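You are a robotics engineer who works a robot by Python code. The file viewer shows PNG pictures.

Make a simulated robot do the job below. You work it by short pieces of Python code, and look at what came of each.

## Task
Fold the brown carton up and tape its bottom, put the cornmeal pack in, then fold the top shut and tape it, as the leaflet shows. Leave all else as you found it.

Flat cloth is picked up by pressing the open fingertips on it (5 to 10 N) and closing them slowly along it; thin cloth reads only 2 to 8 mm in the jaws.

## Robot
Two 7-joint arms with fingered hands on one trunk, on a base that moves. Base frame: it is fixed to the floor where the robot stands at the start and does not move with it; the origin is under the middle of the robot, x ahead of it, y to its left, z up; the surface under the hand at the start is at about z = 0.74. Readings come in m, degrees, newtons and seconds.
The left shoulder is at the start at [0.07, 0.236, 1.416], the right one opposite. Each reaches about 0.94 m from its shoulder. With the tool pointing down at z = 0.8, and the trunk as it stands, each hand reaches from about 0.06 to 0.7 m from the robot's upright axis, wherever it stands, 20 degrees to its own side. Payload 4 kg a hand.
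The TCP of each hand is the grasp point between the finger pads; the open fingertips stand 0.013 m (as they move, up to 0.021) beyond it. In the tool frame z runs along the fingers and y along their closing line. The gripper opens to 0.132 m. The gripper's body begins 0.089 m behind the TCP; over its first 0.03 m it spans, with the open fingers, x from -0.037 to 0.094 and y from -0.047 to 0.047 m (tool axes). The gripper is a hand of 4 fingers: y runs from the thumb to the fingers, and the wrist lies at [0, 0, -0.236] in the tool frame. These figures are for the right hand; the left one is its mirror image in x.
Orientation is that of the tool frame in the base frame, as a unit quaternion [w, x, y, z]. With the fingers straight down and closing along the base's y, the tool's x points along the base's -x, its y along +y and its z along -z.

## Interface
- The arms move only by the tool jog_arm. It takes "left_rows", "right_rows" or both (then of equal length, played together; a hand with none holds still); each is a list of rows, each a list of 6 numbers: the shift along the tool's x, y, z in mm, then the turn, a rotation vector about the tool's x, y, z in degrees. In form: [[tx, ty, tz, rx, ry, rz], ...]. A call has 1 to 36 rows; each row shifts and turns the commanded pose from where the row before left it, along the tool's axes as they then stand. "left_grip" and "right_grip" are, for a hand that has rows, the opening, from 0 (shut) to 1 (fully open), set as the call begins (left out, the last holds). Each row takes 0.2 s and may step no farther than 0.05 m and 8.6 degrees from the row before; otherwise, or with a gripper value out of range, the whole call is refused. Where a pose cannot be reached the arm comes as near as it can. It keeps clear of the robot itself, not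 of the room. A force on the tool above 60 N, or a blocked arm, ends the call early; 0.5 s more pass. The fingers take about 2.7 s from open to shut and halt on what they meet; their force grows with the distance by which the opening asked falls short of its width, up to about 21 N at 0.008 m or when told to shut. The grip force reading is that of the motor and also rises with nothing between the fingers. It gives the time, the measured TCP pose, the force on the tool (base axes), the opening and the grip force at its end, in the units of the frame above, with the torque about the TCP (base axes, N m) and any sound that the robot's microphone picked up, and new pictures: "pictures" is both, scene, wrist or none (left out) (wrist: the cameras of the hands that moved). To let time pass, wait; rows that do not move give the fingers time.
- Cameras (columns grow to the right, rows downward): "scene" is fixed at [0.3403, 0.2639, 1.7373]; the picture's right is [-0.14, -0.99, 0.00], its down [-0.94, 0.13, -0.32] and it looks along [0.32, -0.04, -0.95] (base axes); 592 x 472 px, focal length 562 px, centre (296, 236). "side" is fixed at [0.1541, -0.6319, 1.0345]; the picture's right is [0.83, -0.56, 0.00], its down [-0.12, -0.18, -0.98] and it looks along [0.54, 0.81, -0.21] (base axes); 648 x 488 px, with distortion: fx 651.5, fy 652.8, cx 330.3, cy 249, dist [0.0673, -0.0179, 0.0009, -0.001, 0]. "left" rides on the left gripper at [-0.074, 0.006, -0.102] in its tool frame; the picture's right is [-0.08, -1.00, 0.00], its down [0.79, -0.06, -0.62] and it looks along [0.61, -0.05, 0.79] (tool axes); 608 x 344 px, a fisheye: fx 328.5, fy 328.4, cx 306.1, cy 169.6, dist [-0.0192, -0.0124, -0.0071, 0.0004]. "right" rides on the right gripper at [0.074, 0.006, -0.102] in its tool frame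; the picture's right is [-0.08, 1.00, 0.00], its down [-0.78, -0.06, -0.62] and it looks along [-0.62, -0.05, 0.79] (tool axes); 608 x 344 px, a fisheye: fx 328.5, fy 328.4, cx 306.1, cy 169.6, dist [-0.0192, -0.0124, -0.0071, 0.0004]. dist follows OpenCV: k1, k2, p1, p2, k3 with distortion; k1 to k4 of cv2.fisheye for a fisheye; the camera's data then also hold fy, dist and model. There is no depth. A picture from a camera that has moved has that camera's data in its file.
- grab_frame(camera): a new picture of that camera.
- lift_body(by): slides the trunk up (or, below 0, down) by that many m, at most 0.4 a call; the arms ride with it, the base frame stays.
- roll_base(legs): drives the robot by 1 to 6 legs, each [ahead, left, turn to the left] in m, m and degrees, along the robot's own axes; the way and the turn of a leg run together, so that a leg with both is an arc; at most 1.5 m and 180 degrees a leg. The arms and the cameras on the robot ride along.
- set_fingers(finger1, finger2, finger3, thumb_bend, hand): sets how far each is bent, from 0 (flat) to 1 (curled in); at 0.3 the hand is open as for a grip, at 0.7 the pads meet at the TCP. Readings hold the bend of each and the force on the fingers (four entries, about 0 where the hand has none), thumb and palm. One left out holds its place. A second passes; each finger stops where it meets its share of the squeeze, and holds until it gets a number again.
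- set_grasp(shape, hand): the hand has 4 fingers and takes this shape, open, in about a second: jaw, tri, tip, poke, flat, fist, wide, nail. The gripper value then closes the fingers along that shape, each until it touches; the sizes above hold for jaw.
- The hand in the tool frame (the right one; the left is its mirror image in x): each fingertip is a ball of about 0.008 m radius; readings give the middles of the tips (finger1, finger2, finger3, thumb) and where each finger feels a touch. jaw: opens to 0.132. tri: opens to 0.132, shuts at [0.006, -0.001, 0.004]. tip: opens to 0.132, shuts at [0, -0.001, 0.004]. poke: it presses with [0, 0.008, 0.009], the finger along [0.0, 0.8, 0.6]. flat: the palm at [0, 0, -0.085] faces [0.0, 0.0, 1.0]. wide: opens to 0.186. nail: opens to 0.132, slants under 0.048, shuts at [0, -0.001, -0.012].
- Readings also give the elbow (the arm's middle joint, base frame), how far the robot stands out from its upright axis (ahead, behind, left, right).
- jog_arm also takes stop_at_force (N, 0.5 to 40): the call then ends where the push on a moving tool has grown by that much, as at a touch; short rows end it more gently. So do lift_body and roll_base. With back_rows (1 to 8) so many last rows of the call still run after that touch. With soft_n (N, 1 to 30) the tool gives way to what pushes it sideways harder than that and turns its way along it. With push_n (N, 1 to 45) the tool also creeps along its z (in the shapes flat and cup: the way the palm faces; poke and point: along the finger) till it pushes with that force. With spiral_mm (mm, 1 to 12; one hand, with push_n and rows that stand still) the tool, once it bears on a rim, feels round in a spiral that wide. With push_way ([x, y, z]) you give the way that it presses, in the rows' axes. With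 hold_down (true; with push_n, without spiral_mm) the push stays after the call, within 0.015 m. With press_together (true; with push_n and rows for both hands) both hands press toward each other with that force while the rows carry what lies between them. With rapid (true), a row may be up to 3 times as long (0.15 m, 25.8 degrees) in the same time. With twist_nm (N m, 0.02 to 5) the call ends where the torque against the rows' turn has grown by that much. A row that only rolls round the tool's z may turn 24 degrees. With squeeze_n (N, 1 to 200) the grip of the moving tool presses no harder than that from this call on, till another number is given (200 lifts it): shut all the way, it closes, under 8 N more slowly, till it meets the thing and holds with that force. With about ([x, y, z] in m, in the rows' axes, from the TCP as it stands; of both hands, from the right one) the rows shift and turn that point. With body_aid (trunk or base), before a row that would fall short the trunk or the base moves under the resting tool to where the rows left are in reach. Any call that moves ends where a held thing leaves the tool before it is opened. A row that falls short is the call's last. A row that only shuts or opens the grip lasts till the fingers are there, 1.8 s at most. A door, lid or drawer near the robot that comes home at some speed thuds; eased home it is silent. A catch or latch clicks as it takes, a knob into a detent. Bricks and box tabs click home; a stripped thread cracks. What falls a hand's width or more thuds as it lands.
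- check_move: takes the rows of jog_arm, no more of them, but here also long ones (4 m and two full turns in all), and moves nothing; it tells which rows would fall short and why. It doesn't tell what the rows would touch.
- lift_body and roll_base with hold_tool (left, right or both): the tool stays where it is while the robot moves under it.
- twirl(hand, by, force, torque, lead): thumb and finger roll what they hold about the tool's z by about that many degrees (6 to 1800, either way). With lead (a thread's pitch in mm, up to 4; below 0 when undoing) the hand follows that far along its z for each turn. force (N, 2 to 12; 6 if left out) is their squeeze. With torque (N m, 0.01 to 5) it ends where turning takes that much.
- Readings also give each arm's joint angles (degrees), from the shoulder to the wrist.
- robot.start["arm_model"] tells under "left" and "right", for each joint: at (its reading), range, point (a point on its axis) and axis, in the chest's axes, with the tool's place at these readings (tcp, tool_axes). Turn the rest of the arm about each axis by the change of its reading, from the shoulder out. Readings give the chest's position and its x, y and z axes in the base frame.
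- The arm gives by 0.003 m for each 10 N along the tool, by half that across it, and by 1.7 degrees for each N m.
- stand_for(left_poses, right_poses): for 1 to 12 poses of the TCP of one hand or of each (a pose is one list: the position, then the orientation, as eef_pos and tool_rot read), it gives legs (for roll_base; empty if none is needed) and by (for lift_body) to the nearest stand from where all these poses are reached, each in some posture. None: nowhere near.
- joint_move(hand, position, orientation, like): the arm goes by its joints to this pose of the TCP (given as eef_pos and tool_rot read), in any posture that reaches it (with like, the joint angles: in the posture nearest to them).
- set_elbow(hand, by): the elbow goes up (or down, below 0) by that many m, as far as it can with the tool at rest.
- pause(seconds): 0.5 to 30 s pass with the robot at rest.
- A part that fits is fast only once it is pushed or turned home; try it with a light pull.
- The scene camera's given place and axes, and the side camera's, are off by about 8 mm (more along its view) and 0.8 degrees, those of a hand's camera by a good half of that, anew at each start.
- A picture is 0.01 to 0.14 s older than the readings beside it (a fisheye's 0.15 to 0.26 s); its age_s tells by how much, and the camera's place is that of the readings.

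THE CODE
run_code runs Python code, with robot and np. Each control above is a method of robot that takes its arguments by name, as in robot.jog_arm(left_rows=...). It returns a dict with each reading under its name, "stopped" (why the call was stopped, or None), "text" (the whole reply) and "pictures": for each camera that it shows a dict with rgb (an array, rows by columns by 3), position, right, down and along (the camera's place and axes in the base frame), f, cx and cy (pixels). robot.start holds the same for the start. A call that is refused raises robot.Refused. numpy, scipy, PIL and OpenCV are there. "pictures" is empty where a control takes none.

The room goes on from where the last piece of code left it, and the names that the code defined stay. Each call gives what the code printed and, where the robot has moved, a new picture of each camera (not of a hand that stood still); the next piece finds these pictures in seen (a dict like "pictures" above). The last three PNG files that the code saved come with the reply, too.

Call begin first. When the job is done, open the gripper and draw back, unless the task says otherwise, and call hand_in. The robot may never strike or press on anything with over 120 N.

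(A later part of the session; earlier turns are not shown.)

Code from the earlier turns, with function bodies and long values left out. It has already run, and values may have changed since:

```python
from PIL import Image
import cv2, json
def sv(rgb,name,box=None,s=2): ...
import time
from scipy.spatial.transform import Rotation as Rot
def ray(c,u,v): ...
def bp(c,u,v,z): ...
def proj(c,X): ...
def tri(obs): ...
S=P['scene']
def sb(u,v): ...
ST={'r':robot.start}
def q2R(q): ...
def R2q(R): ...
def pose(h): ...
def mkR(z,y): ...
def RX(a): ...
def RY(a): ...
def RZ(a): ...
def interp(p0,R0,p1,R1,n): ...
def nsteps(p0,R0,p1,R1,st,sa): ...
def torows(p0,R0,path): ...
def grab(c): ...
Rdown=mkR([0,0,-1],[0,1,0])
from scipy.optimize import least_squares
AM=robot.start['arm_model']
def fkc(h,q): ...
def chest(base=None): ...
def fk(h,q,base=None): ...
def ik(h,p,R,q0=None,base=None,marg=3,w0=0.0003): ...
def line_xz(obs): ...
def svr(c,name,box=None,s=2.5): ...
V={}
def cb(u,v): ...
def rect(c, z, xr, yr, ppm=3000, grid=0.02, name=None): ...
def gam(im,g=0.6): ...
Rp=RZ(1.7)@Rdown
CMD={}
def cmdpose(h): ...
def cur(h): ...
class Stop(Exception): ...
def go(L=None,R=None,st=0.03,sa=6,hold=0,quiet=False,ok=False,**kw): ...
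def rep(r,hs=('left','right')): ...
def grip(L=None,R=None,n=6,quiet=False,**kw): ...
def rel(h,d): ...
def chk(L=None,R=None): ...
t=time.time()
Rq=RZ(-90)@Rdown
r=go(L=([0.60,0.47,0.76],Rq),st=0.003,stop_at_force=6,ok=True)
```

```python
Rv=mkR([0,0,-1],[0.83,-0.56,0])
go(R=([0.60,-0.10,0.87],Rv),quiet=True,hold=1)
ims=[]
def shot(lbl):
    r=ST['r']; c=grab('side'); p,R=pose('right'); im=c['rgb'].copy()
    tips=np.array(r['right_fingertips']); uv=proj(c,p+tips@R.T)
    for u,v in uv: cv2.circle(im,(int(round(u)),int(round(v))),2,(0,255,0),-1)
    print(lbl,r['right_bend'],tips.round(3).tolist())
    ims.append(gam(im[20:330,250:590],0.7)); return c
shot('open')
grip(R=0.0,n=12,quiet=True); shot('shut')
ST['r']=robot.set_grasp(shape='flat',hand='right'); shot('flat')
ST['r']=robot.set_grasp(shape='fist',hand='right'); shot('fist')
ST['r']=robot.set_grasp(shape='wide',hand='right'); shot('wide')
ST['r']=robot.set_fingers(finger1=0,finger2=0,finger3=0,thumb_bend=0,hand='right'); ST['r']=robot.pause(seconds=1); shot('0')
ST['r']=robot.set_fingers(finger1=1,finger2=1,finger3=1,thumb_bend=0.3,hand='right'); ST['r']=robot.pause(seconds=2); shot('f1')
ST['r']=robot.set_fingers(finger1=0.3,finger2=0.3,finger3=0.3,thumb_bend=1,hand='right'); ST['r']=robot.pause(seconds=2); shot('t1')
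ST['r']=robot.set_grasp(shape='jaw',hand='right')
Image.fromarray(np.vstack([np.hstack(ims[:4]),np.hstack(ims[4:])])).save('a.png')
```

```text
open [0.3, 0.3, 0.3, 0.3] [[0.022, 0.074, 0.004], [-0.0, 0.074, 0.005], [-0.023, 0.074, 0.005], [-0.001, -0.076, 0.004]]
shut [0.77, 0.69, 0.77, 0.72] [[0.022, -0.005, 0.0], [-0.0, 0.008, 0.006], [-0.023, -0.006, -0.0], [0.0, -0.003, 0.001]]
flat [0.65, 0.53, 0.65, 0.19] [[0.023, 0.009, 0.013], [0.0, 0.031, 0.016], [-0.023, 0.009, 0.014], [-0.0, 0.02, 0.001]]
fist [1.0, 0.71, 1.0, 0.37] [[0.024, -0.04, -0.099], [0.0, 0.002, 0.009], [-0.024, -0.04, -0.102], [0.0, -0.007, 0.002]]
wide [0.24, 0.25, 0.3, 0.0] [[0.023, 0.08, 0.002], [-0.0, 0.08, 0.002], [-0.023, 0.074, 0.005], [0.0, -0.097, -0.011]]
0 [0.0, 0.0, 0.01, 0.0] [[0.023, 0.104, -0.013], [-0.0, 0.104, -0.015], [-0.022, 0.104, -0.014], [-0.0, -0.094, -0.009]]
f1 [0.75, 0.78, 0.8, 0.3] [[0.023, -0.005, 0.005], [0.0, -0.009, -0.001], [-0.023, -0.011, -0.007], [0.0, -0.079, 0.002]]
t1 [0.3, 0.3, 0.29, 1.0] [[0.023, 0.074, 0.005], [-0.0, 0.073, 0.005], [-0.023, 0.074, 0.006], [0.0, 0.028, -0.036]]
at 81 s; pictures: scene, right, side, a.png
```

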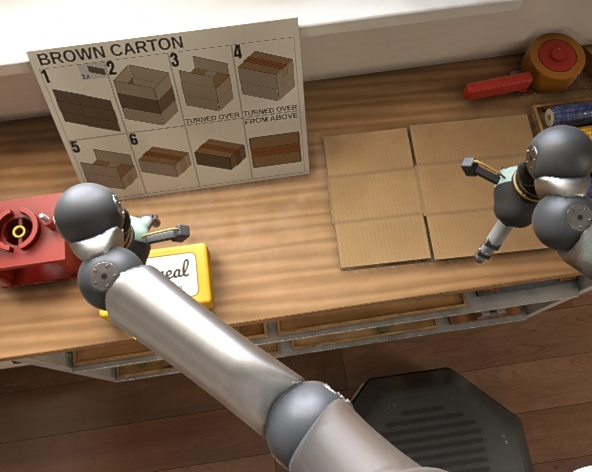

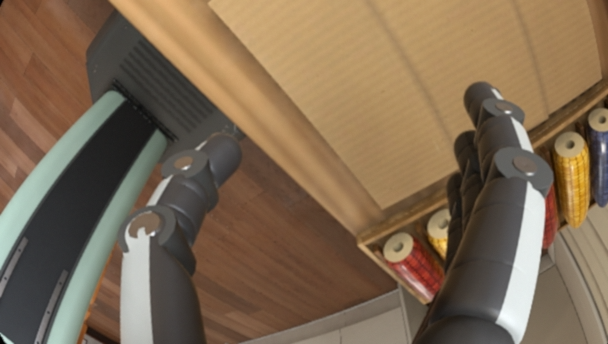

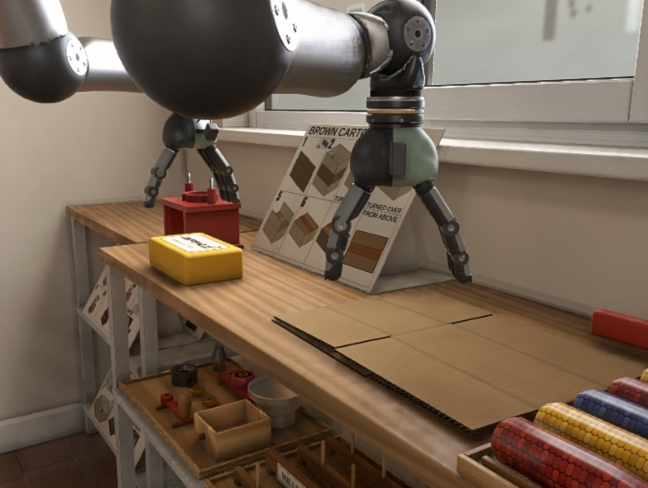

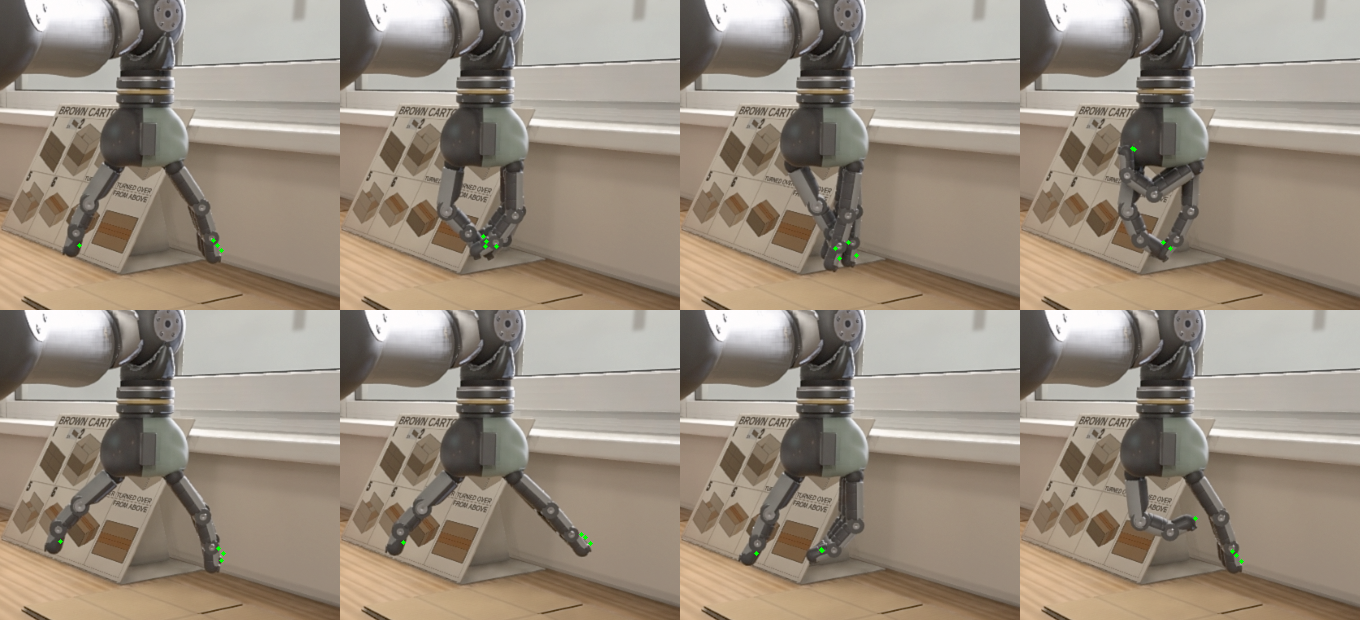

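```python
grip(R=1.0,quiet=True)
go(R=([0.68,-0.056,0.88],Rdown),quiet=True,hold=1)
V['c1']=grab('right')
rect(V['c1'],0.747,(0.54,0.90),(-0.30,0.20),2400,name='a.png')
go(R=([0.728,-0.056,0.785],Rdown),quiet=True)
r=go(R=([0.728,-0.056,0.75],Rdown),st=0.002,stop_at_force=3,ok=True)
```

```text
R p [ 0.6729 -0.0604  0.8791] z [-0.   -0.01 -1.  ] y [ 0.2   0.98 -0.01] F [0.5, 0.5, -0.3] T [0.0, 0.01, 0.03] w 0.1309 ff [0.0, 0.1, 0.0, 0.1, 0.0, 0.0] j [18, -8, -31, 79, 20, -98, -66]
  > right hand out of reach, approached as far as the arm can: row 20 (row 20: the arm would meet the robot's body; short by 0.005 m and 6.0 degrees)
Traceback (most recent call last):
  File "code17", line 3, in <module>
    go(R=([0.68,-0.056,0.88],Rdown),quiet=True,hold=1)
    ~~^^^^^^^^^^^^^^^^^^^^^^^^^^^^^^^^^^^^^^^^^^^^^^^^
  File "code14", line 42, in go
    if bad and not ok: raise Stop()
                       ^^^^^^^^^^^^
Stop
at 87 s; pictures: scene, right, side
```

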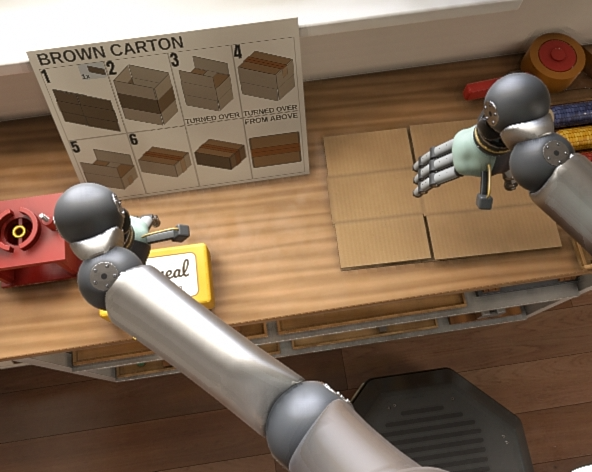

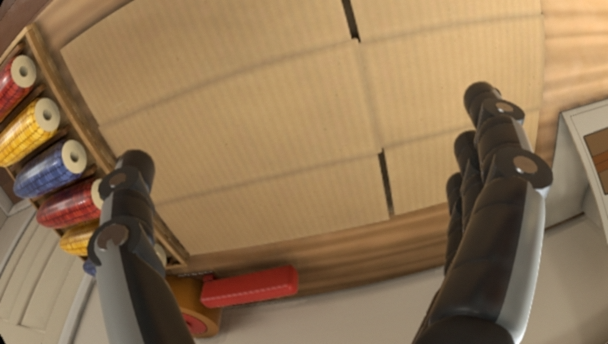

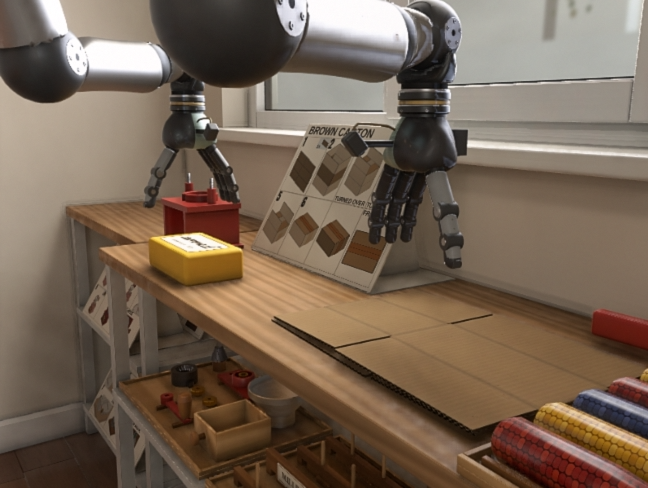

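```python
r=rep(robot.set_elbow(hand='right',by=0.04),['right']); CMD.clear()
go(R=([0.68,-0.056,0.88],Rdown),quiet=True,hold=1)
V['c1']=grab('right')
rect(V['c1'],0.747,(0.54,0.90),(-0.30,0.20),2400,name='a.png')
go(R=([0.728,-0.056,0.785],Rdown),quiet=True)
r=go(R=([0.728,-0.056,0.75],Rdown),st=0.002,stop_at_force=3,ok=True)
```

```text
R p [ 0.6725 -0.06    0.879 ] z [ 0.  0. -1.] y [0.21 0.98 0.  ] F [0.5, 0.4, 0.0] T [-0.01, -0.01, 0.0] w 0.1309 ff [0.1, 0.0, 0.0, 0.0, 0.1, 0.0] j [20, -8, -36, 76, 43, -99, -84]
  > right hand out of reach, approached as far as the arm can: row 1
R p [ 0.6725 -0.0601  0.8792] z [-0. -0. -1.] y [ 0.19  0.98 -0.  ] F [-1.2, 0.5, -0.1] T [0.01, 0.02, 0.02] w 0.1309 ff [0.0, 0.0, 0.0, 0.0, 0.1, 0.0] j [21, -8, -36, 76, 42, -99, -84]
  > right hand out of reach, approached as far as the arm can: row 1 (row 1: the arm would meet the robot's body; short by 0.004 m and 5.0 degrees)
Traceback (most recent call last):
  File "code18", line 3, in <module>
    go(R=([0.68,-0.056,0.88],Rdown),quiet=True,hold=1)
    ~~^^^^^^^^^^^^^^^^^^^^^^^^^^^^^^^^^^^^^^^^^^^^^^^^
  File "code14", line 42, in go
    if bad and not ok: raise Stop()
                       ^^^^^^^^^^^^
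Stop
at 88 s; pictures: scene, side
```

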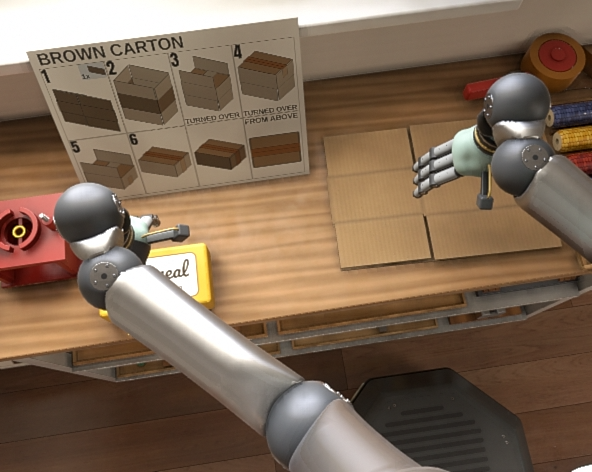

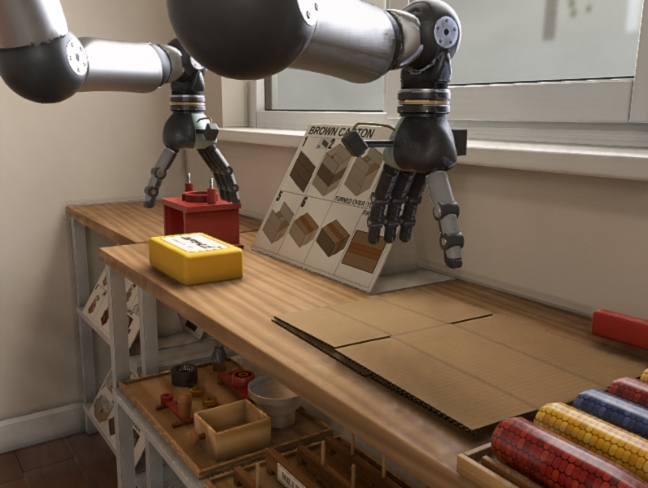

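```python
def family(h,p,R,base=None,j2s=(-8,0,10,20,30,45)):
    rg=np.array(AM[h]['range']); lo=rg[:,0]+2; hi=rg[:,1]-2
    out=[]
    for j2 in j2s:
        best=None
        for q0 in (ST['r'][h+'_joint angles'],[20,j2,0,80,0,-80,0]):
            q0=np.clip(np.array(q0,float),lo+1,hi-1)
            def f(q):
                pp,RR,_=fk(h,q,base); return np.r_[(pp-p)*10,Rot.from_matrix(RR.T@R).as_rotvec()*2,(q[1]-j2)*0.01]
            s=least_squares(f,q0,bounds=(lo,hi),x_scale=30,max_nfev=50)
            if best is None or s.cost<best.cost-1e-8: best=s
        print(j2,best.x.round(0),'err %.3f'%np.sqrt(2*best.cost),'elbow',fk(h,best.x,base)[2][3].round(3)); out.append(best.x)
    return out
fam=family('right',np.array([0.68,-0.056,0.88]),Rdown)
print(ST['r']['right_elbow'])
chk(R=([0.67,-0.06,0.88],Rdown))
chk(R=([0.70,-0.06,0.88],cur('right')[1]))
chk(R=([0.67,-0.03,0.88],cur('right')[1]))
```

```text
-8 [ 20.  -9. -30.  76.  19. -97. -78.] err 0.008 elbow [ 0.362 -0.217  1.103]
0 [ 20.  -9. -30.  76.  20. -97. -78.] err 0.087 elbow [ 0.361 -0.219  1.102]
10 [ 19.  -8. -31.  77.  20. -97. -78.] err 0.185 elbow [ 0.36  -0.221  1.101]
20 [ 19.  -8. -32.  77.  21. -97. -78.] err 0.283 elbow [ 0.36  -0.223  1.101]
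30 [ 19.  -7. -32.  78.  21. -97. -78.] err 0.381 elbow [ 0.359 -0.225  1.1  ]
45 [ 19.  -7. -33.  78.  22. -97. -78.] err 0.528 elbow [ 0.357 -0.228  1.099]
[0.3658, -0.2225, 1.1031]
every row is in reach
right hand would fall short: row 1 (row 1: the arm would meet the robot's body; short by 0.027 m and 0.0 degrees; another posture of the arm reaches the last pose; with body_aid the robot looks for a place from which the rows are in reach)
right hand would fall short: row 1 (row 1: the arm would meet the robot's body; short by 0.03 m and 0.0 degrees; another posture of the arm reaches the last pose; with body_aid the robot looks for a place from which the rows are in reach)
at 88 s; pictures: scene, side
```

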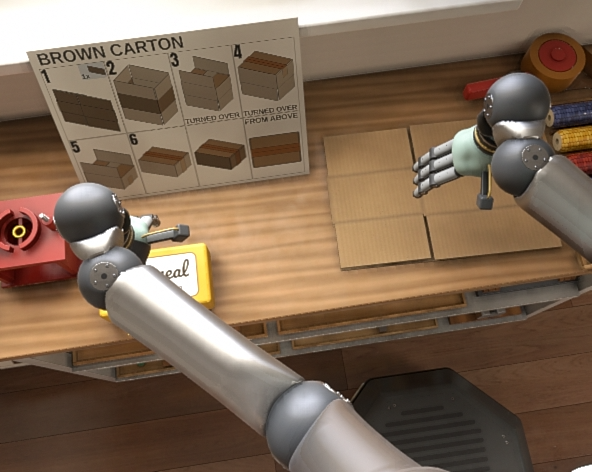

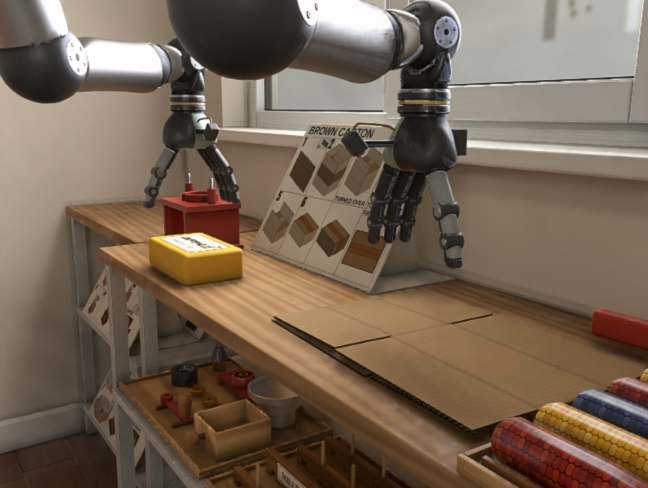

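```python
KM={}
for h in ('left','right'):
    m=AM[h]; ax=np.array(m['axis']); ax/=np.linalg.norm(ax,axis=1)[:,None]
    T=np.array(m['tool_axes']).T; U,_,Vt=np.linalg.svd(T)
    K=[np.array([[0,-a[2],a[1]],[a[2],0,-a[0]],[-a[1],a[0],0]]) for a in ax]
    rg=np.array(m['range']); lo=rg[:,0]+3; hi=rg[:,1]-3; lo[1]=-4; lo[3]=14
    KM[h]=dict(ax=ax,pt=np.array(m['point']),at=np.array(m['at']),T=U@Vt,tcp=np.array(m['tcp']),K=K,K2=[k@k for k in K],lo=lo,hi=hi)
I3=np.eye(3)
def fj(h,q):
    k=KM[h]; R=I3; t=np.zeros(3); A=np.zeros((7,3)); Pp=np.zeros((7,3)); d=np.radians(q-k['at'])
    for i in range(7):
        A[i]=R@k['ax'][i]; p=k['pt'][i]; Pp[i]=R@p+t
        Ri=I3+np.sin(d[i])*k['K'][i]+(1-np.cos(d[i]))*k['K2'][i]
        t=R@(p-Ri@p)+t; R=R@Ri
    p=R@k['tcp']+t
    return p,R@k['T'],np.vstack([np.cross(A,p-Pp).T,A.T*0.25]),Pp
def rlog(R):
    v=np.array([R[2,1]-R[1,2],R[0,2]-R[2,0],R[1,0]-R[0,1]])/2; s=np.linalg.norm(v); c=(np.trace(R)-1)/2
    return v*(np.arctan2(s,c)/s if s>1e-9 else 1)
def ik2(h,p,R,q0,base=None,it=60,cen=0.0):
    c,C=chest(base); p=C.T@(np.array(p)-c); R=C.T@R; k=KM[h]; q=np.clip(np.array(q0,float),k['lo'],k['hi'])
    mid=(k['lo']+k['hi'])/2; half=(k['hi']-k['lo'])/2; mid[1]=45; half[1]=55
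    for n in range(it):
        pp,RR,J,_=fj(h,q); e=np.r_[p-pp,rlog(R@RR.T)*0.25]
        if np.linalg.norm(e)<2e-4 and (cen==0 or n>it//2): break
        w=np.ones(7)
        for _ in range(3):
            Jw=J*w; Ji=Jw.T@np.linalg.inv(Jw@Jw.T+1e-4*np.eye(6)); dq=Ji@e
            if cen and n<=it//2:
                g=-cen*((q-mid)/half)**5*w; dq=dq+g-Ji@(Jw@g)
            dq=np.degrees(dq)*w; bad=((q<=k['lo']+1e-6)&(dq<0))|((q>=k['hi']-1e-6)&(dq>0))
            if not bad.any(): break
            w[bad]=0
        m=np.abs(dq).max()
        if m>20: dq*=20/m
        q=np.clip(q+dq,k['lo'],k['hi'])
    pp,RR,J,_=fj(h,q); return q,np.linalg.norm(np.r_[p-pp,rlog(R@RR.T)*0.25])
rng=np.random.default_rng(0)
def marg(h,q):
    k=KM[h]; return min((q-k['lo']).min(),(k['hi']-q).min())
def sols(h,p,R,base=None,n=12,show=4):
    k=KM[h]; out=[]
    for i in range(n):
        q0=np.array([20,20,0,80,0,-40,0.])+rng.normal(size=7)*[25,25,40,25,40,50,90]
        q,e=ik2(h,p,R,q0,base,cen=0.3)
        if e<1e-3 and all(np.abs(q-o).max()>15 for o in out): out.append(q)
    out.sort(key=lambda q:-marg(h,q))
    for q in out[:show]: print('  ',h,q.round(0),'marg %.0f'%marg(h,q),'elbow',fk(h,q,base)[2][3].round(2))
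    if not out and show: print('  ',h,'none')
    return out
def follow(h,path,q0,base=None):
    q=np.array(q0,float); Q=[]; em=0
    for p,R in path:
        q,e=ik2(h,p,R,q,base,it=20,cen=0.05); Q.append(q); em=max(em,e)
    return np.array(Q),em
t=time.time()
for base in [(0.15,0.015,0,1.415),(0.15,0.015,0,1.25),(0.08,0.015,0,1.3)]:
    print(base)
    for tilt in (0,30):
        print(' tilt',tilt)
        z=np.array([0,np.cos(np.radians(tilt)),-np.sin(np.radians(tilt))])
        sols('right',np.array([0.68,0.015-0.13,0.86]),mkR(z,[1,0,0]),base)
print(time.time()-t)
```

```text
(0.15, 0.015, 0, 1.415)
 tilt 0
   right none
 tilt 30
   right [ 45.  32. -72.  47. -54.  40.  93.] marg 27 elbow [ 0.44 -0.38  1.2 ]
   right [ 37.   1.  73.  23. -80. -92.  30.] marg 1 elbow [ 0.43 -0.26  1.14]
   right [  48.   -4.   63.   24.   80.  -93. -115.] marg 0 elbow [ 0.48 -0.23  1.19]
(0.15, 0.015, 0, 1.25)
 tilt 0
   right [ 43.  41. -65.  60. -51.  65. 102.] marg 30 elbow [ 0.42 -0.43  1.05]
   right [  57.   36. -125.   51.   72.   61. -165.] marg 4 elbow [ 0.46 -0.4   1.08]
 tilt 30
   right [ 47.  50. -61.  83. -56.  30. 116.] marg 25 elbow [ 0.41 -0.47  1.1 ]
(0.08, 0.015, 0, 1.3)
 tilt 0
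   right [ 52.  21. -90.  21. -11.  90. 131.] marg 7 elbow [ 0.41 -0.32  1.09]
   right [  51.    0.   86.   21.   11. -111.  -49.] marg 1 elbow [ 0.42 -0.25  1.08]
 tilt 30
   right [ 59.  35. -78.  54. -55.  42. 107.] marg 26 elbow [ 0.41 -0.4   1.15]
1.45912504196167
at 88 s; pictures: none, as the robot has not moved
```

```python
CMD.clear()
go(R=([0.67,-0.15,0.88],Rdown),quiet=True)
r=robot.roll_base(legs=[[0,0.065,0]]); ST['r']=r; CMD.clear(); print(r['robot x, y, heading'])
go(R=([0.67,-0.08,0.89],Rdown),quiet=True,hold=1)
V['c1']=grab('right')
rect(V['c1'],0.747,(0.54,0.90),(-0.30,0.20),2400,name='a.png')
go(R=([0.728,-0.09,0.785],Rdown),quiet=True)
r=go(R=([0.728,-0.09,0.75],Rdown),st=0.002,stop_at_force=3,ok=True)
```

```text
[0.1535, 0.0155, 0.2]
R p [ 0.7279 -0.0898  0.7656] z [-0.  0. -1.] y [0. 1. 0.] F [-0.5, -0.3, 1.6] T [0.01, 0.01, -0.02] w 0.1311 ff [0.3, 0.5, 0.2, 0.0, 0.6, 0.1] j [25, -11, -10, 50, 22, -75, -98]
  > stopped in row 13 (right hand): the force on the tool changed by as much as was asked; the commanded pose now lies on the row's line, as far along as the tool got
at 96 s; pictures: scene, right, left, side, a.png
```

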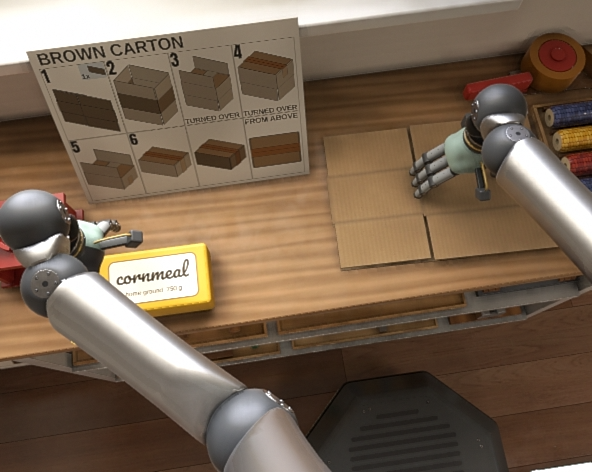

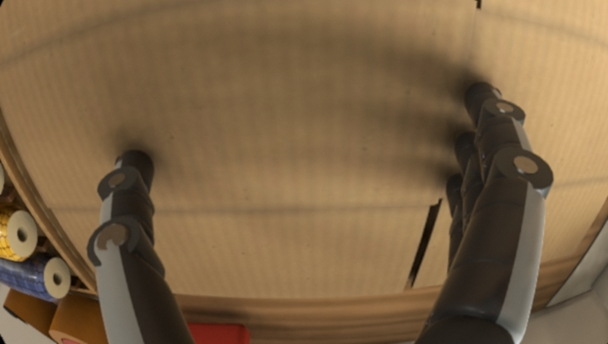

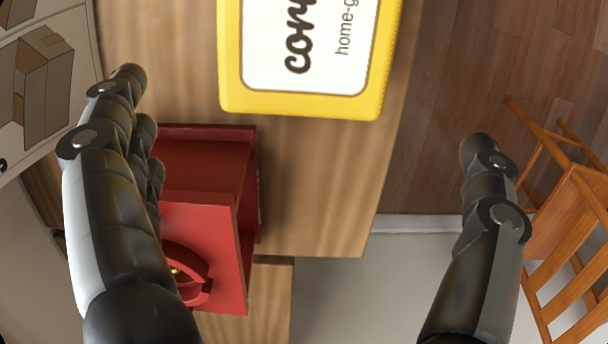

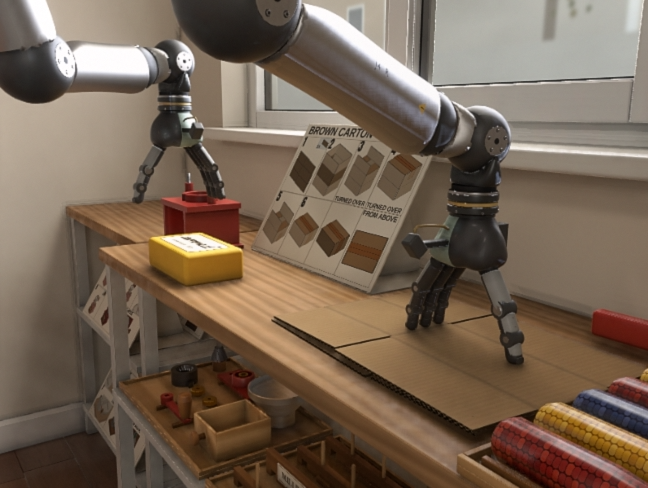

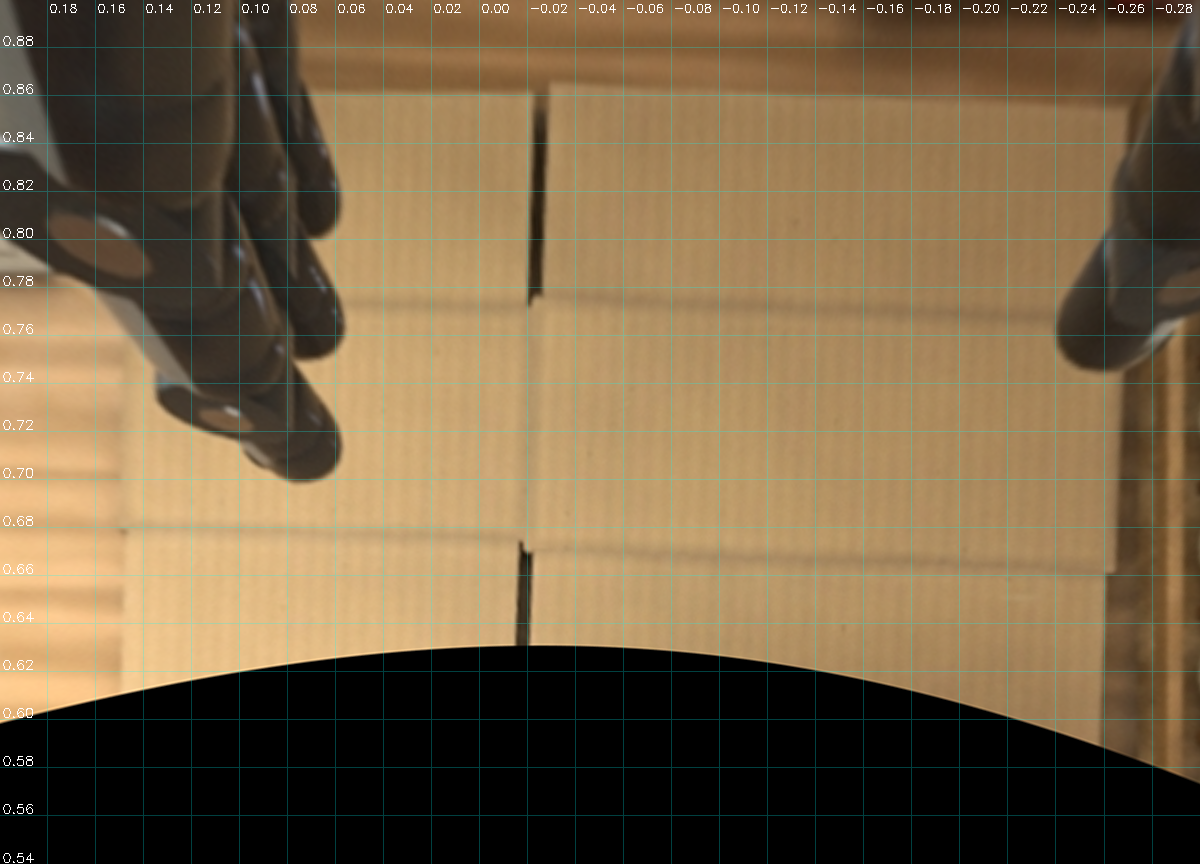

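```python
p,R=cur('right')
chk(R=[(p+[-0.10,0,0],R),(p+[-0.10,0.07,0],RZ(2)@R)])
r=go(R=rel('right',[0,0,0]),hold=6,push_n=5)
p,R=cur('right')
r=go(R=[(p+[-0.10,0.01,0],RZ(2)@R),(p+[-0.10,0.07,0],RZ(2)@R)],st=0.008,push_n=5,ok=True)
```

```text
every row is in reach
R p [ 0.7282 -0.0896  0.7652] z [ 0.  0. -1.] y [0. 1. 0.] F [-1.0, -1.2, 4.7] T [0.07, 0.01, -0.02] w 0.1318 ff [1.5, 0.6, 1.0, 0.1, 2.1, 0.0] j [25, -11, -9, 49, 22, -75, -98]
R p [ 0.6285 -0.0311  0.7651] z [ 0. -0. -1.] y [-0.03  1.   -0.  ] F [-0.5, -0.7, 1.9] T [-0.01, 0.04, 0.03] w 0.1303 ff [0.6, 0.5, 0.6, 0.0, 1.6, 0.0] j [9, -9, -25, 70, 29, -81, -93]
  > the right upper arm leant on something, up to 56 N
  > hardest press of base, trunk or arm so far: 55 N
  > stops so far: 1
  > stopped in row 21 (right hand): the arm was blocked (upper arm on the robot's body); the commanded pose is now the measured one
at 103 s; hardest press of base, trunk or arm so far: 55 N; pictures: scene, right, side
```

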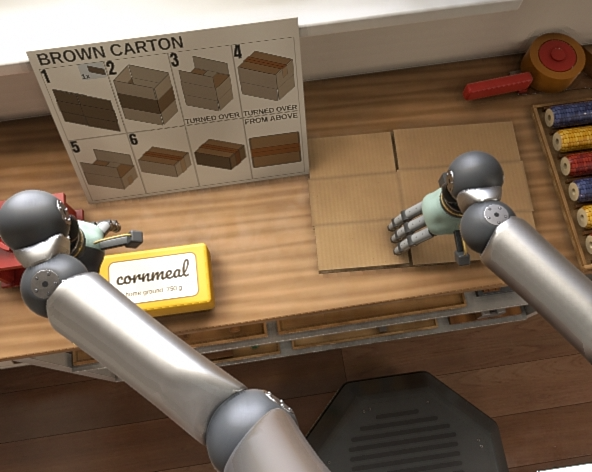

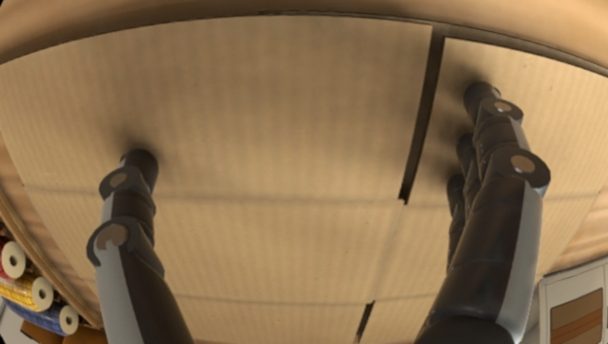

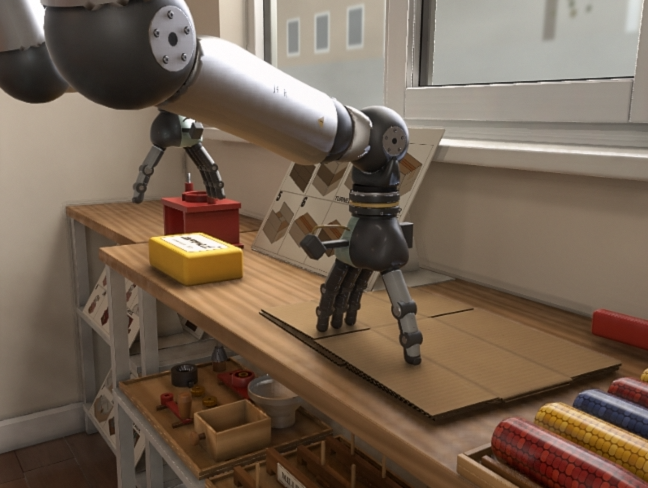

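```python
CMD.clear()
go(R=[rel('right',[0,-0.004,0.02]),([0.66,-0.12,0.88],Rdown)],st=0.015,hold=1)
V['c2']=grab('right'); V['s2']=grab('scene')
a=rect(V['c2'],0.75,(0.52,0.90),(-0.30,0.24),1900)
Image.fromarray(a).save('a.png')
```

```text
R p [ 0.6609 -0.1189  0.8793] z [ 0. -0. -1.] y [-0.  1. -0.] F [-0.3, 1.0, -0.5] T [-0.01, 0.03, -0.03] w 0.1316 ff [0.0, 0.0, 0.1, 0.0, 0.0, 0.1] j [12, 2, -23, 90, 28, -102, -95]
  > hardest press of base, trunk or arm so far: 55 N
  > stops so far: 1
at 105 s; hardest press of base, trunk or arm so far: 55 N; pictures: scene, right, side, a.png
```

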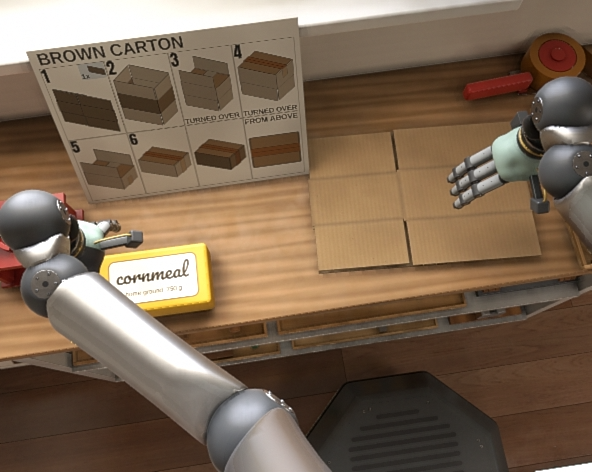

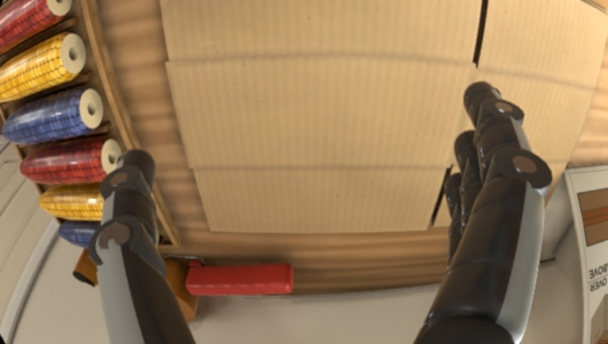

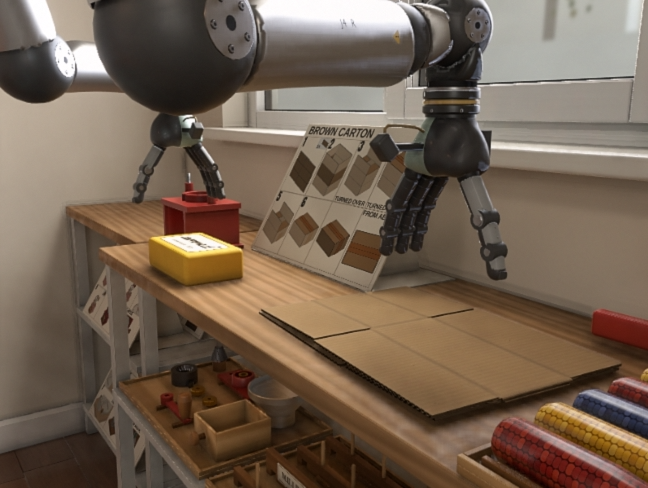

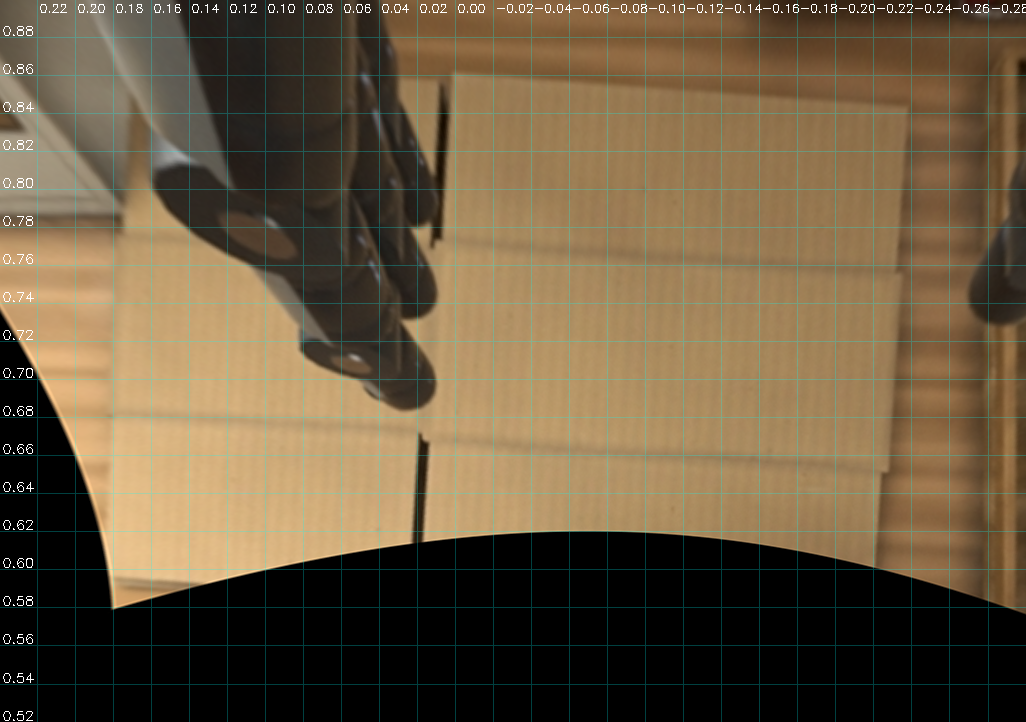

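```python
_rep=rep
def rep(r,hs=('left','right')):
    ST['r']=r
    for h in hs:
        p,R=pose(h)
        print(h[0].upper(),'p',p,'z',R[:,2].round(2),'y',R[:,1].round(2),'F',r[h+'_ft_force'],'T',r[h+'_torque'],'w',r[h+'_grip_width'],'ff',r[h+'_finger forces'],'j',np.round(r[h+'_joint angles']).astype(int).tolist())
    known=('time','left_','right_','trunk travel','robot x','stands out','chest','left joints allow','right joints allow','hardest press of base, trunk or arm so far: 55 N','stops so far')
    for l in r['text'].split('\n'):
        if not l.startswith(known) and not l.startswith('at ') and l.strip(): print('  >',l[:260])
    return r
TIP=np.array([0,0.074,0.005])
def at(X,R,off=TIP): return (np.array(X,float)-R@off,R)
Rh=mkR([0,0,-1],[1,0,0])
for base in [(0.155,0.015,0,1.415),(0.155,0.015,0,1.33)]:
    print(base)
    for X in ([0.88,0.115,0.75],[0.78,0.115,0.75]): sols('left',*at(X,Rh),base,show=2)
    for X in ([0.87,-0.17,0.75],[0.77,-0.17,0.75]): sols('right',*at(X,Rh),base,show=2)
```

```text
(0.155, 0.015, 0, 1.415)
   left none
   left [ 36.   4. -36.  41. -51. -59.  75.] marg 8 elbow [0.44 0.26 1.15]
   left [ 26.  -0. -20.  50. -30. -72.  47.] marg 4 elbow [0.4  0.24 1.12]
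   right none
   right [ 41.  17. -56.  47. -62. -40.  94.] marg 19 elbow [ 0.46 -0.3   1.17]
   right [ 26.   9. -19.  53. -49. -68.  61.] marg 13 elbow [ 0.4  -0.27  1.12]
(0.155, 0.015, 0, 1.33)
   left [ 47.  -4. -17.  28. -33. -72.  46.] marg 0 elbow [0.5  0.22 1.12]
   left [ 53.  14. -70.  56. -75. -34. 121.] marg 6 elbow [0.5  0.3  1.13]
   left [ 22.  -4.  -9.  68. -41. -90.  51.] marg 0 elbow [0.38 0.22 1.02]
   right [ 45.   5. -15.  34. -49. -71.  55.] marg 9 elbow [ 0.49 -0.24  1.11]
   right [ 35.  -2.  -4.  48. -10. -83.  14.] marg 2 elbow [ 0.45 -0.21  1.07]
   right [ 57.  26. -80.  66. -71. -24. 123.] marg 10 elbow [ 0.5  -0.35  1.16]
   right [ 17.  -1.   2.  74. -42. -93.  41.] marg 3 elbow [ 0.36 -0.21  1.01]
at 105 s; hardest press of base, trunk or arm so far: 55 N; pictures: none, as the robot has not moved
```

```python
CMD.clear()
go(L=[([0.62,0.40,0.91],Rh),([0.70,0.17,0.90],Rh)],R=[([0.70,-0.17,0.88],RZ(-45)@Rdown),([0.74,-0.18,0.90],Rh)],quiet=True)
go(L=([0.75,0.11,0.90],Rh),quiet=True)
r=robot.lift_body(by=-0.07); CMD.clear(); rep(r)
ST['r']=robot.set_fingers(thumb_bend=1,hand='left'); ST['r']=robot.set_fingers(thumb_bend=1,hand='right'); ST['r']=robot.pause(seconds=1.5)
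print(ST['r']['left_fingertips'],ST['r']['right_fingertips'],ST['r']['chest position'])
chk(L=[at([0.885,0.105,0.80],Rh),at([0.885,0.105,0.75],Rh),at([0.775,0.105,0.75],Rh)],R=[at([0.87,-0.17,0.80],Rh),at([0.87,-0.17,0.75],Rh),at([0.775,-0.17,0.75],Rh)])
```

```text
L p [0.7498 0.1061 0.8314] z [-0. -0. -1.] y [ 1.  0. -0.] F [0.1, -0.3, -0.2] T [0.0, -0.01, 0.0] w 0.1309 ff [0.1, 0.1, 0.1, 0.0, 0.0, 0.0] j [26, -7, -8, 71, -20, -98, 31]
R p [ 0.7402 -0.181   0.8297] z [-0. -0. -1.] y [ 1.  0. -0.] F [0.0, 0.2, 0.2] T [-0.01, -0.04, 0.02] w 0.1316 ff [0.0, 0.1, 0.0, 0.0, 0.0, 0.0] j [28, 1, -22, 69, 62, -102, -43]
[[-0.0231, 0.074, 0.0052], [-0.0004, 0.0738, 0.0051], [0.0225, 0.074, 0.0059], [0.0001, 0.025, -0.0428]] [[0.0235, 0.0741, 0.0058], [0.0, 0.074, 0.0054], [-0.0235, 0.0743, 0.0051], [0.0, 0.0267, -0.0383]] [0.1569, 0.0128, 1.3443]
every row is in reach
at 116 s; hardest press of base, trunk or arm so far: 55 N; pictures: scene, right, left, side
```

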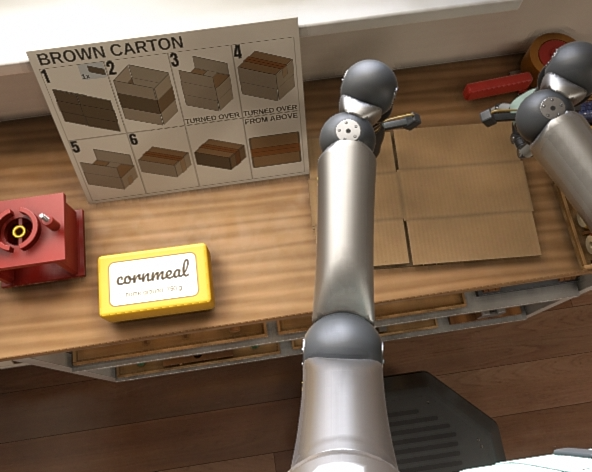

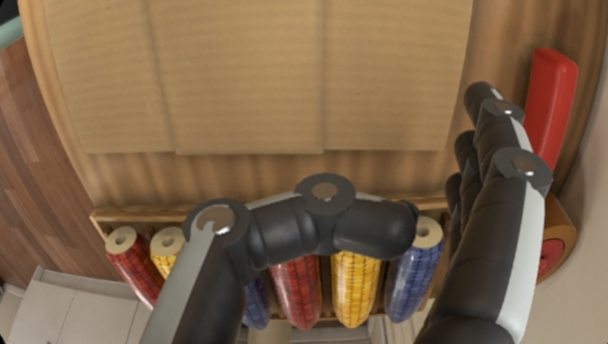

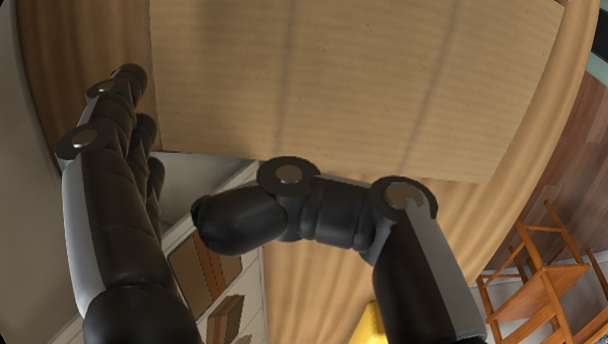

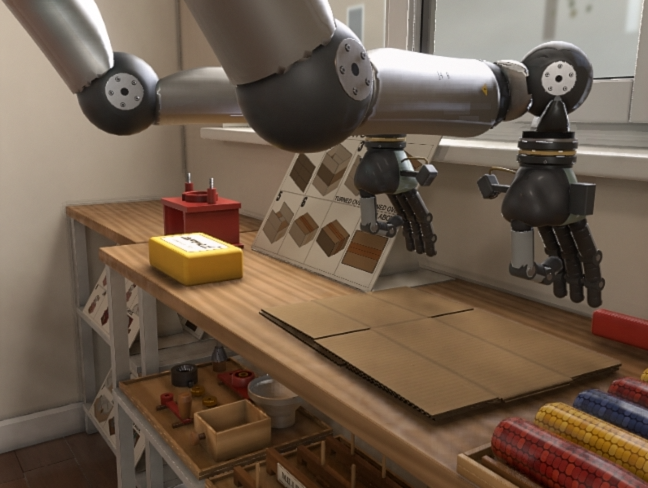

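```python
go(L=at([0.888,0.12,0.79],Rh),R=at([0.870,-0.135,0.79],Rh),st=0.02,quiet=True)
go(L=at([0.888,0.12,0.7505],Rh),R=at([0.870,-0.135,0.7505],Rh),st=0.005,stop_at_force=3)
go(L=[at([0.855,0.12,0.7505],Rh),at([0.768,0.14,0.7505],Rh)],R=[at([0.855,-0.135,0.7505],Rh),at([0.768,-0.135,0.7505],Rh)],st=0.006,stop_at_force=5)
```

```text
L p [0.8141 0.1198 0.7547] z [-0. -0. -1.] y [ 1.  0. -0.] F [0.3, 0.0, -0.3] T [0.01, -0.01, 0.0] w 0.0575 ff [0.0, 0.1, 0.0, 0.0, 0.1, 0.0] j [45, -6, -12, 29, -13, -74, 26]
R p [ 0.7975 -0.135   0.7542] z [-0.01 -0.   -1.  ] y [ 1.    0.   -0.01] F [0.6, -0.4, 0.0] T [0.0, 0.0, 0.02] w 0.0573 ff [0.0, 0.0, 0.0, 0.1, 0.0, 0.0] j [41, -13, 2, 35, 40, -73, -31]
L p [0.6963 0.1404 0.7539] z [-0. -0. -1.] y [ 1.  0. -0.] F [-0.7, -0.2, 0.5] T [0.01, 0.02, 0.0] w 0.0575 ff [0.1, 0.0, 0.1, 0.0, 0.0, 0.0] j [16, -3, -9, 75, -20, -91, 30]
R p [ 0.6929 -0.1358  0.7545] z [-0. -0. -1.] y [ 1.  0. -0.] F [-0.1, 0.3, 0.1] T [0.0, 0.04, 0.03] w 0.058 ff [0.1, 0.1, 0.0, 0.0, 0.1, 0.1] j [20, -8, -15, 67, 63, -87, -46]
at 127 s; hardest press of base, trunk or arm so far: 55 N; pictures: scene, right, left, side
```

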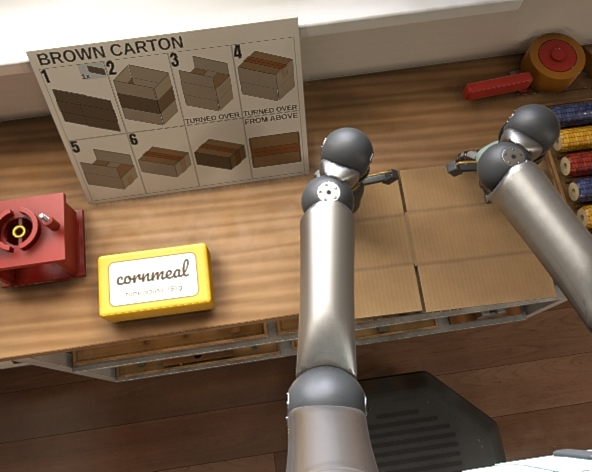

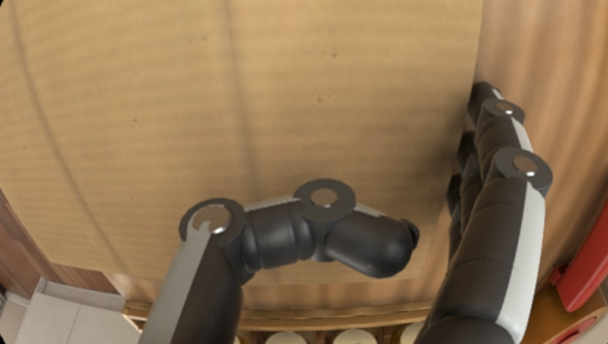

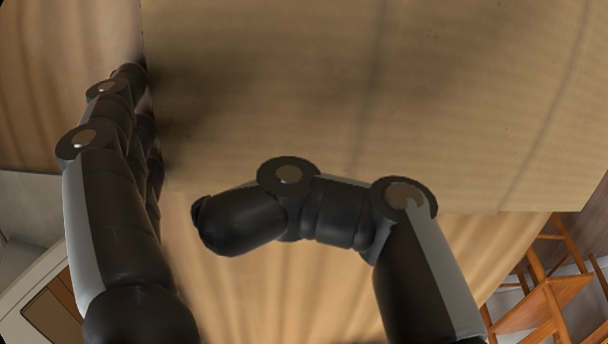

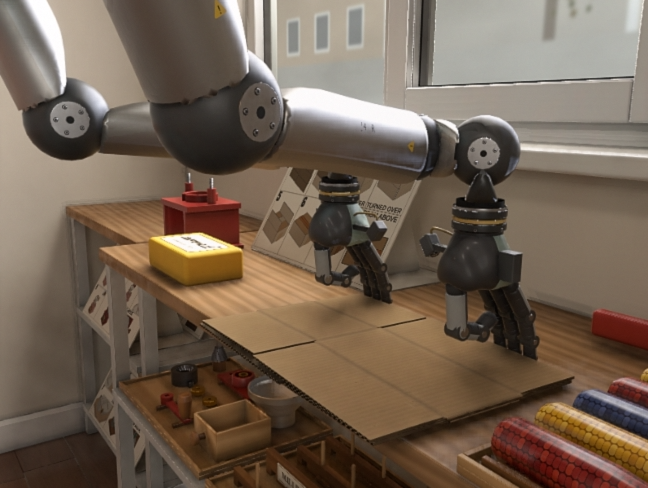

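```python
go(L=[rel('left',[0.008,0,0]),rel('left',[0.008,0.02,0.10]),([0.66,0.27,0.86],Rh)],R=[rel('right',[0.008,0,0]),rel('right',[0.008,-0.02,0.10]),([0.66,-0.27,0.86],Rh)],quiet=True,st=0.02)
V['s3']=grab('scene')
rect(V['s3'],0.75,(0.44,0.82),(-0.30,0.24),1900,name='a.png')
def Rin(h,a):  # fingers inner side; tool tilted inward by a
    s=1 if h=='right' else -1; a=np.radians(a)
    return mkR([0,s*np.sin(a),-np.cos(a)],[0,s*np.cos(a),np.sin(a)])
for base in [(0.10,0.045,0,1.345),(0.10,0.045,0,1.25)]:
    print(base)
    sols('left',*at([0.622,0.23,0.75],Rin('left',0)),base,show=2)
    sols('left',*at([0.622,0.23,0.75],Rin('left',15)),base,show=2)
    for X,a in (([0.622,-0.235,0.75],-20),([0.622,-0.195,0.75],0),([0.622,-0.14,0.87],20),([0.622,-0.02,0.91],30),([0.622,0.06,0.89],30)):
        print(X,a); sols('right',*at(X,Rin('right',a)),base,show=2)
```

```text
(0.1, 0.045, 0, 1.345)
   left [ 59.  36. -90.  72. -64. -17.  31.] marg 17 elbow [0.42 0.46 1.19]
   left [ 14.   2.  10.  77. -42. -91. -59.] marg 6 elbow [0.28 0.29 1.02]
   left [ 48.  39. -74.  65. -60.  -8.  14.] marg 21 elbow [0.39 0.48 1.16]
   left [ 20.  -1.  30.  65. -60. -87. -58.] marg 3 elbow [0.31 0.29 1.03]
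[0.622, -0.235, 0.75] -20
   right [ 13.  17. -14.  83.  -3. -95. -77.] marg 17 elbow [ 0.27 -0.29  1.03]
   right [ 13.  16. -10.  82. -23. -95. -62.] marg 17 elbow [ 0.27 -0.28  1.03]
[0.622, -0.195, 0.75] 0
   right [ 50.  40. -73.  69. -69. -23.  19.] marg 12 elbow [ 0.39 -0.39  1.17]
   right [ 15.   4.  17.  74. -49. -90. -58.] marg 8 elbow [ 0.29 -0.23  1.02]
[0.622, -0.14, 0.87] 20
   right [ 63.  51. -85.  84. -62.   3.  29.] marg 19 elbow [ 0.38 -0.44  1.24]
   right [  17.   -4.   13.   89.   34. -112. -134.] marg 0 elbow [ 0.3  -0.17  1.02]
[0.622, -0.02, 0.91] 30
   right [ 64.  44. -85.  89. -56.   5.  39.] marg 25 elbow [ 0.41 -0.41  1.23]
[0.622, 0.06, 0.89] 30
   right [ 58.  34. -80.  85. -58.  -3.  41.] marg 23 elbow [ 0.43 -0.36  1.19]
(0.1, 0.045, 0, 1.25)
   left [  77.   41. -104.   87.  -67.   -8.   45.] marg 14 elbow [0.44 0.49 1.18]
   left [  12.    2.   -0.   94.    8. -107.  -98.] marg 5 elbow [0.27 0.29 0.92]
   left [ 64.  48. -88.  82. -62.  -2.  30.] marg 19 elbow [0.39 0.52 1.14]
   left [  15.   -4.   11.   88.   28. -107. -127.] marg 0 elbow [0.29 0.26 0.92]
[0.622, -0.235, 0.75] -20
   right [  87.   36. -119.   87.  -75.  -13.   53.] marg 6 elbow [ 0.46 -0.37  1.22]
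   right [  14.   17.   -9.   96.   -6. -109.  -80.] marg 3 elbow [ 0.27 -0.29  0.93]
[0.622, -0.195, 0.75] 0
   right [  75.   47. -101.   86.  -68.   -8.   38.] marg 13 elbow [ 0.41 -0.42  1.18]
   right [  13.    4.    6.   93.    8. -107. -105.] marg 5 elbow [ 0.27 -0.22  0.92]
[0.622, -0.14, 0.87] 20
   right [ 81.  55. -96.  95. -65.  10.  39.] marg 16 elbow [ 0.38 -0.46  1.21]
[0.622, -0.02, 0.91] 30
   right [ 77.  49. -89.  99. -60.  10.  50.] marg 21 elbow [ 0.41 -0.43  1.19]
[0.622, 0.06, 0.89] 30
   right [ 74.  38. -89.  96. -58.   4.  55.] marg 23 elbow [ 0.45 -0.38  1.17]
at 130 s; hardest press of base, trunk or arm so far: 55 N; pictures: scene, right, left, side, a.png
```

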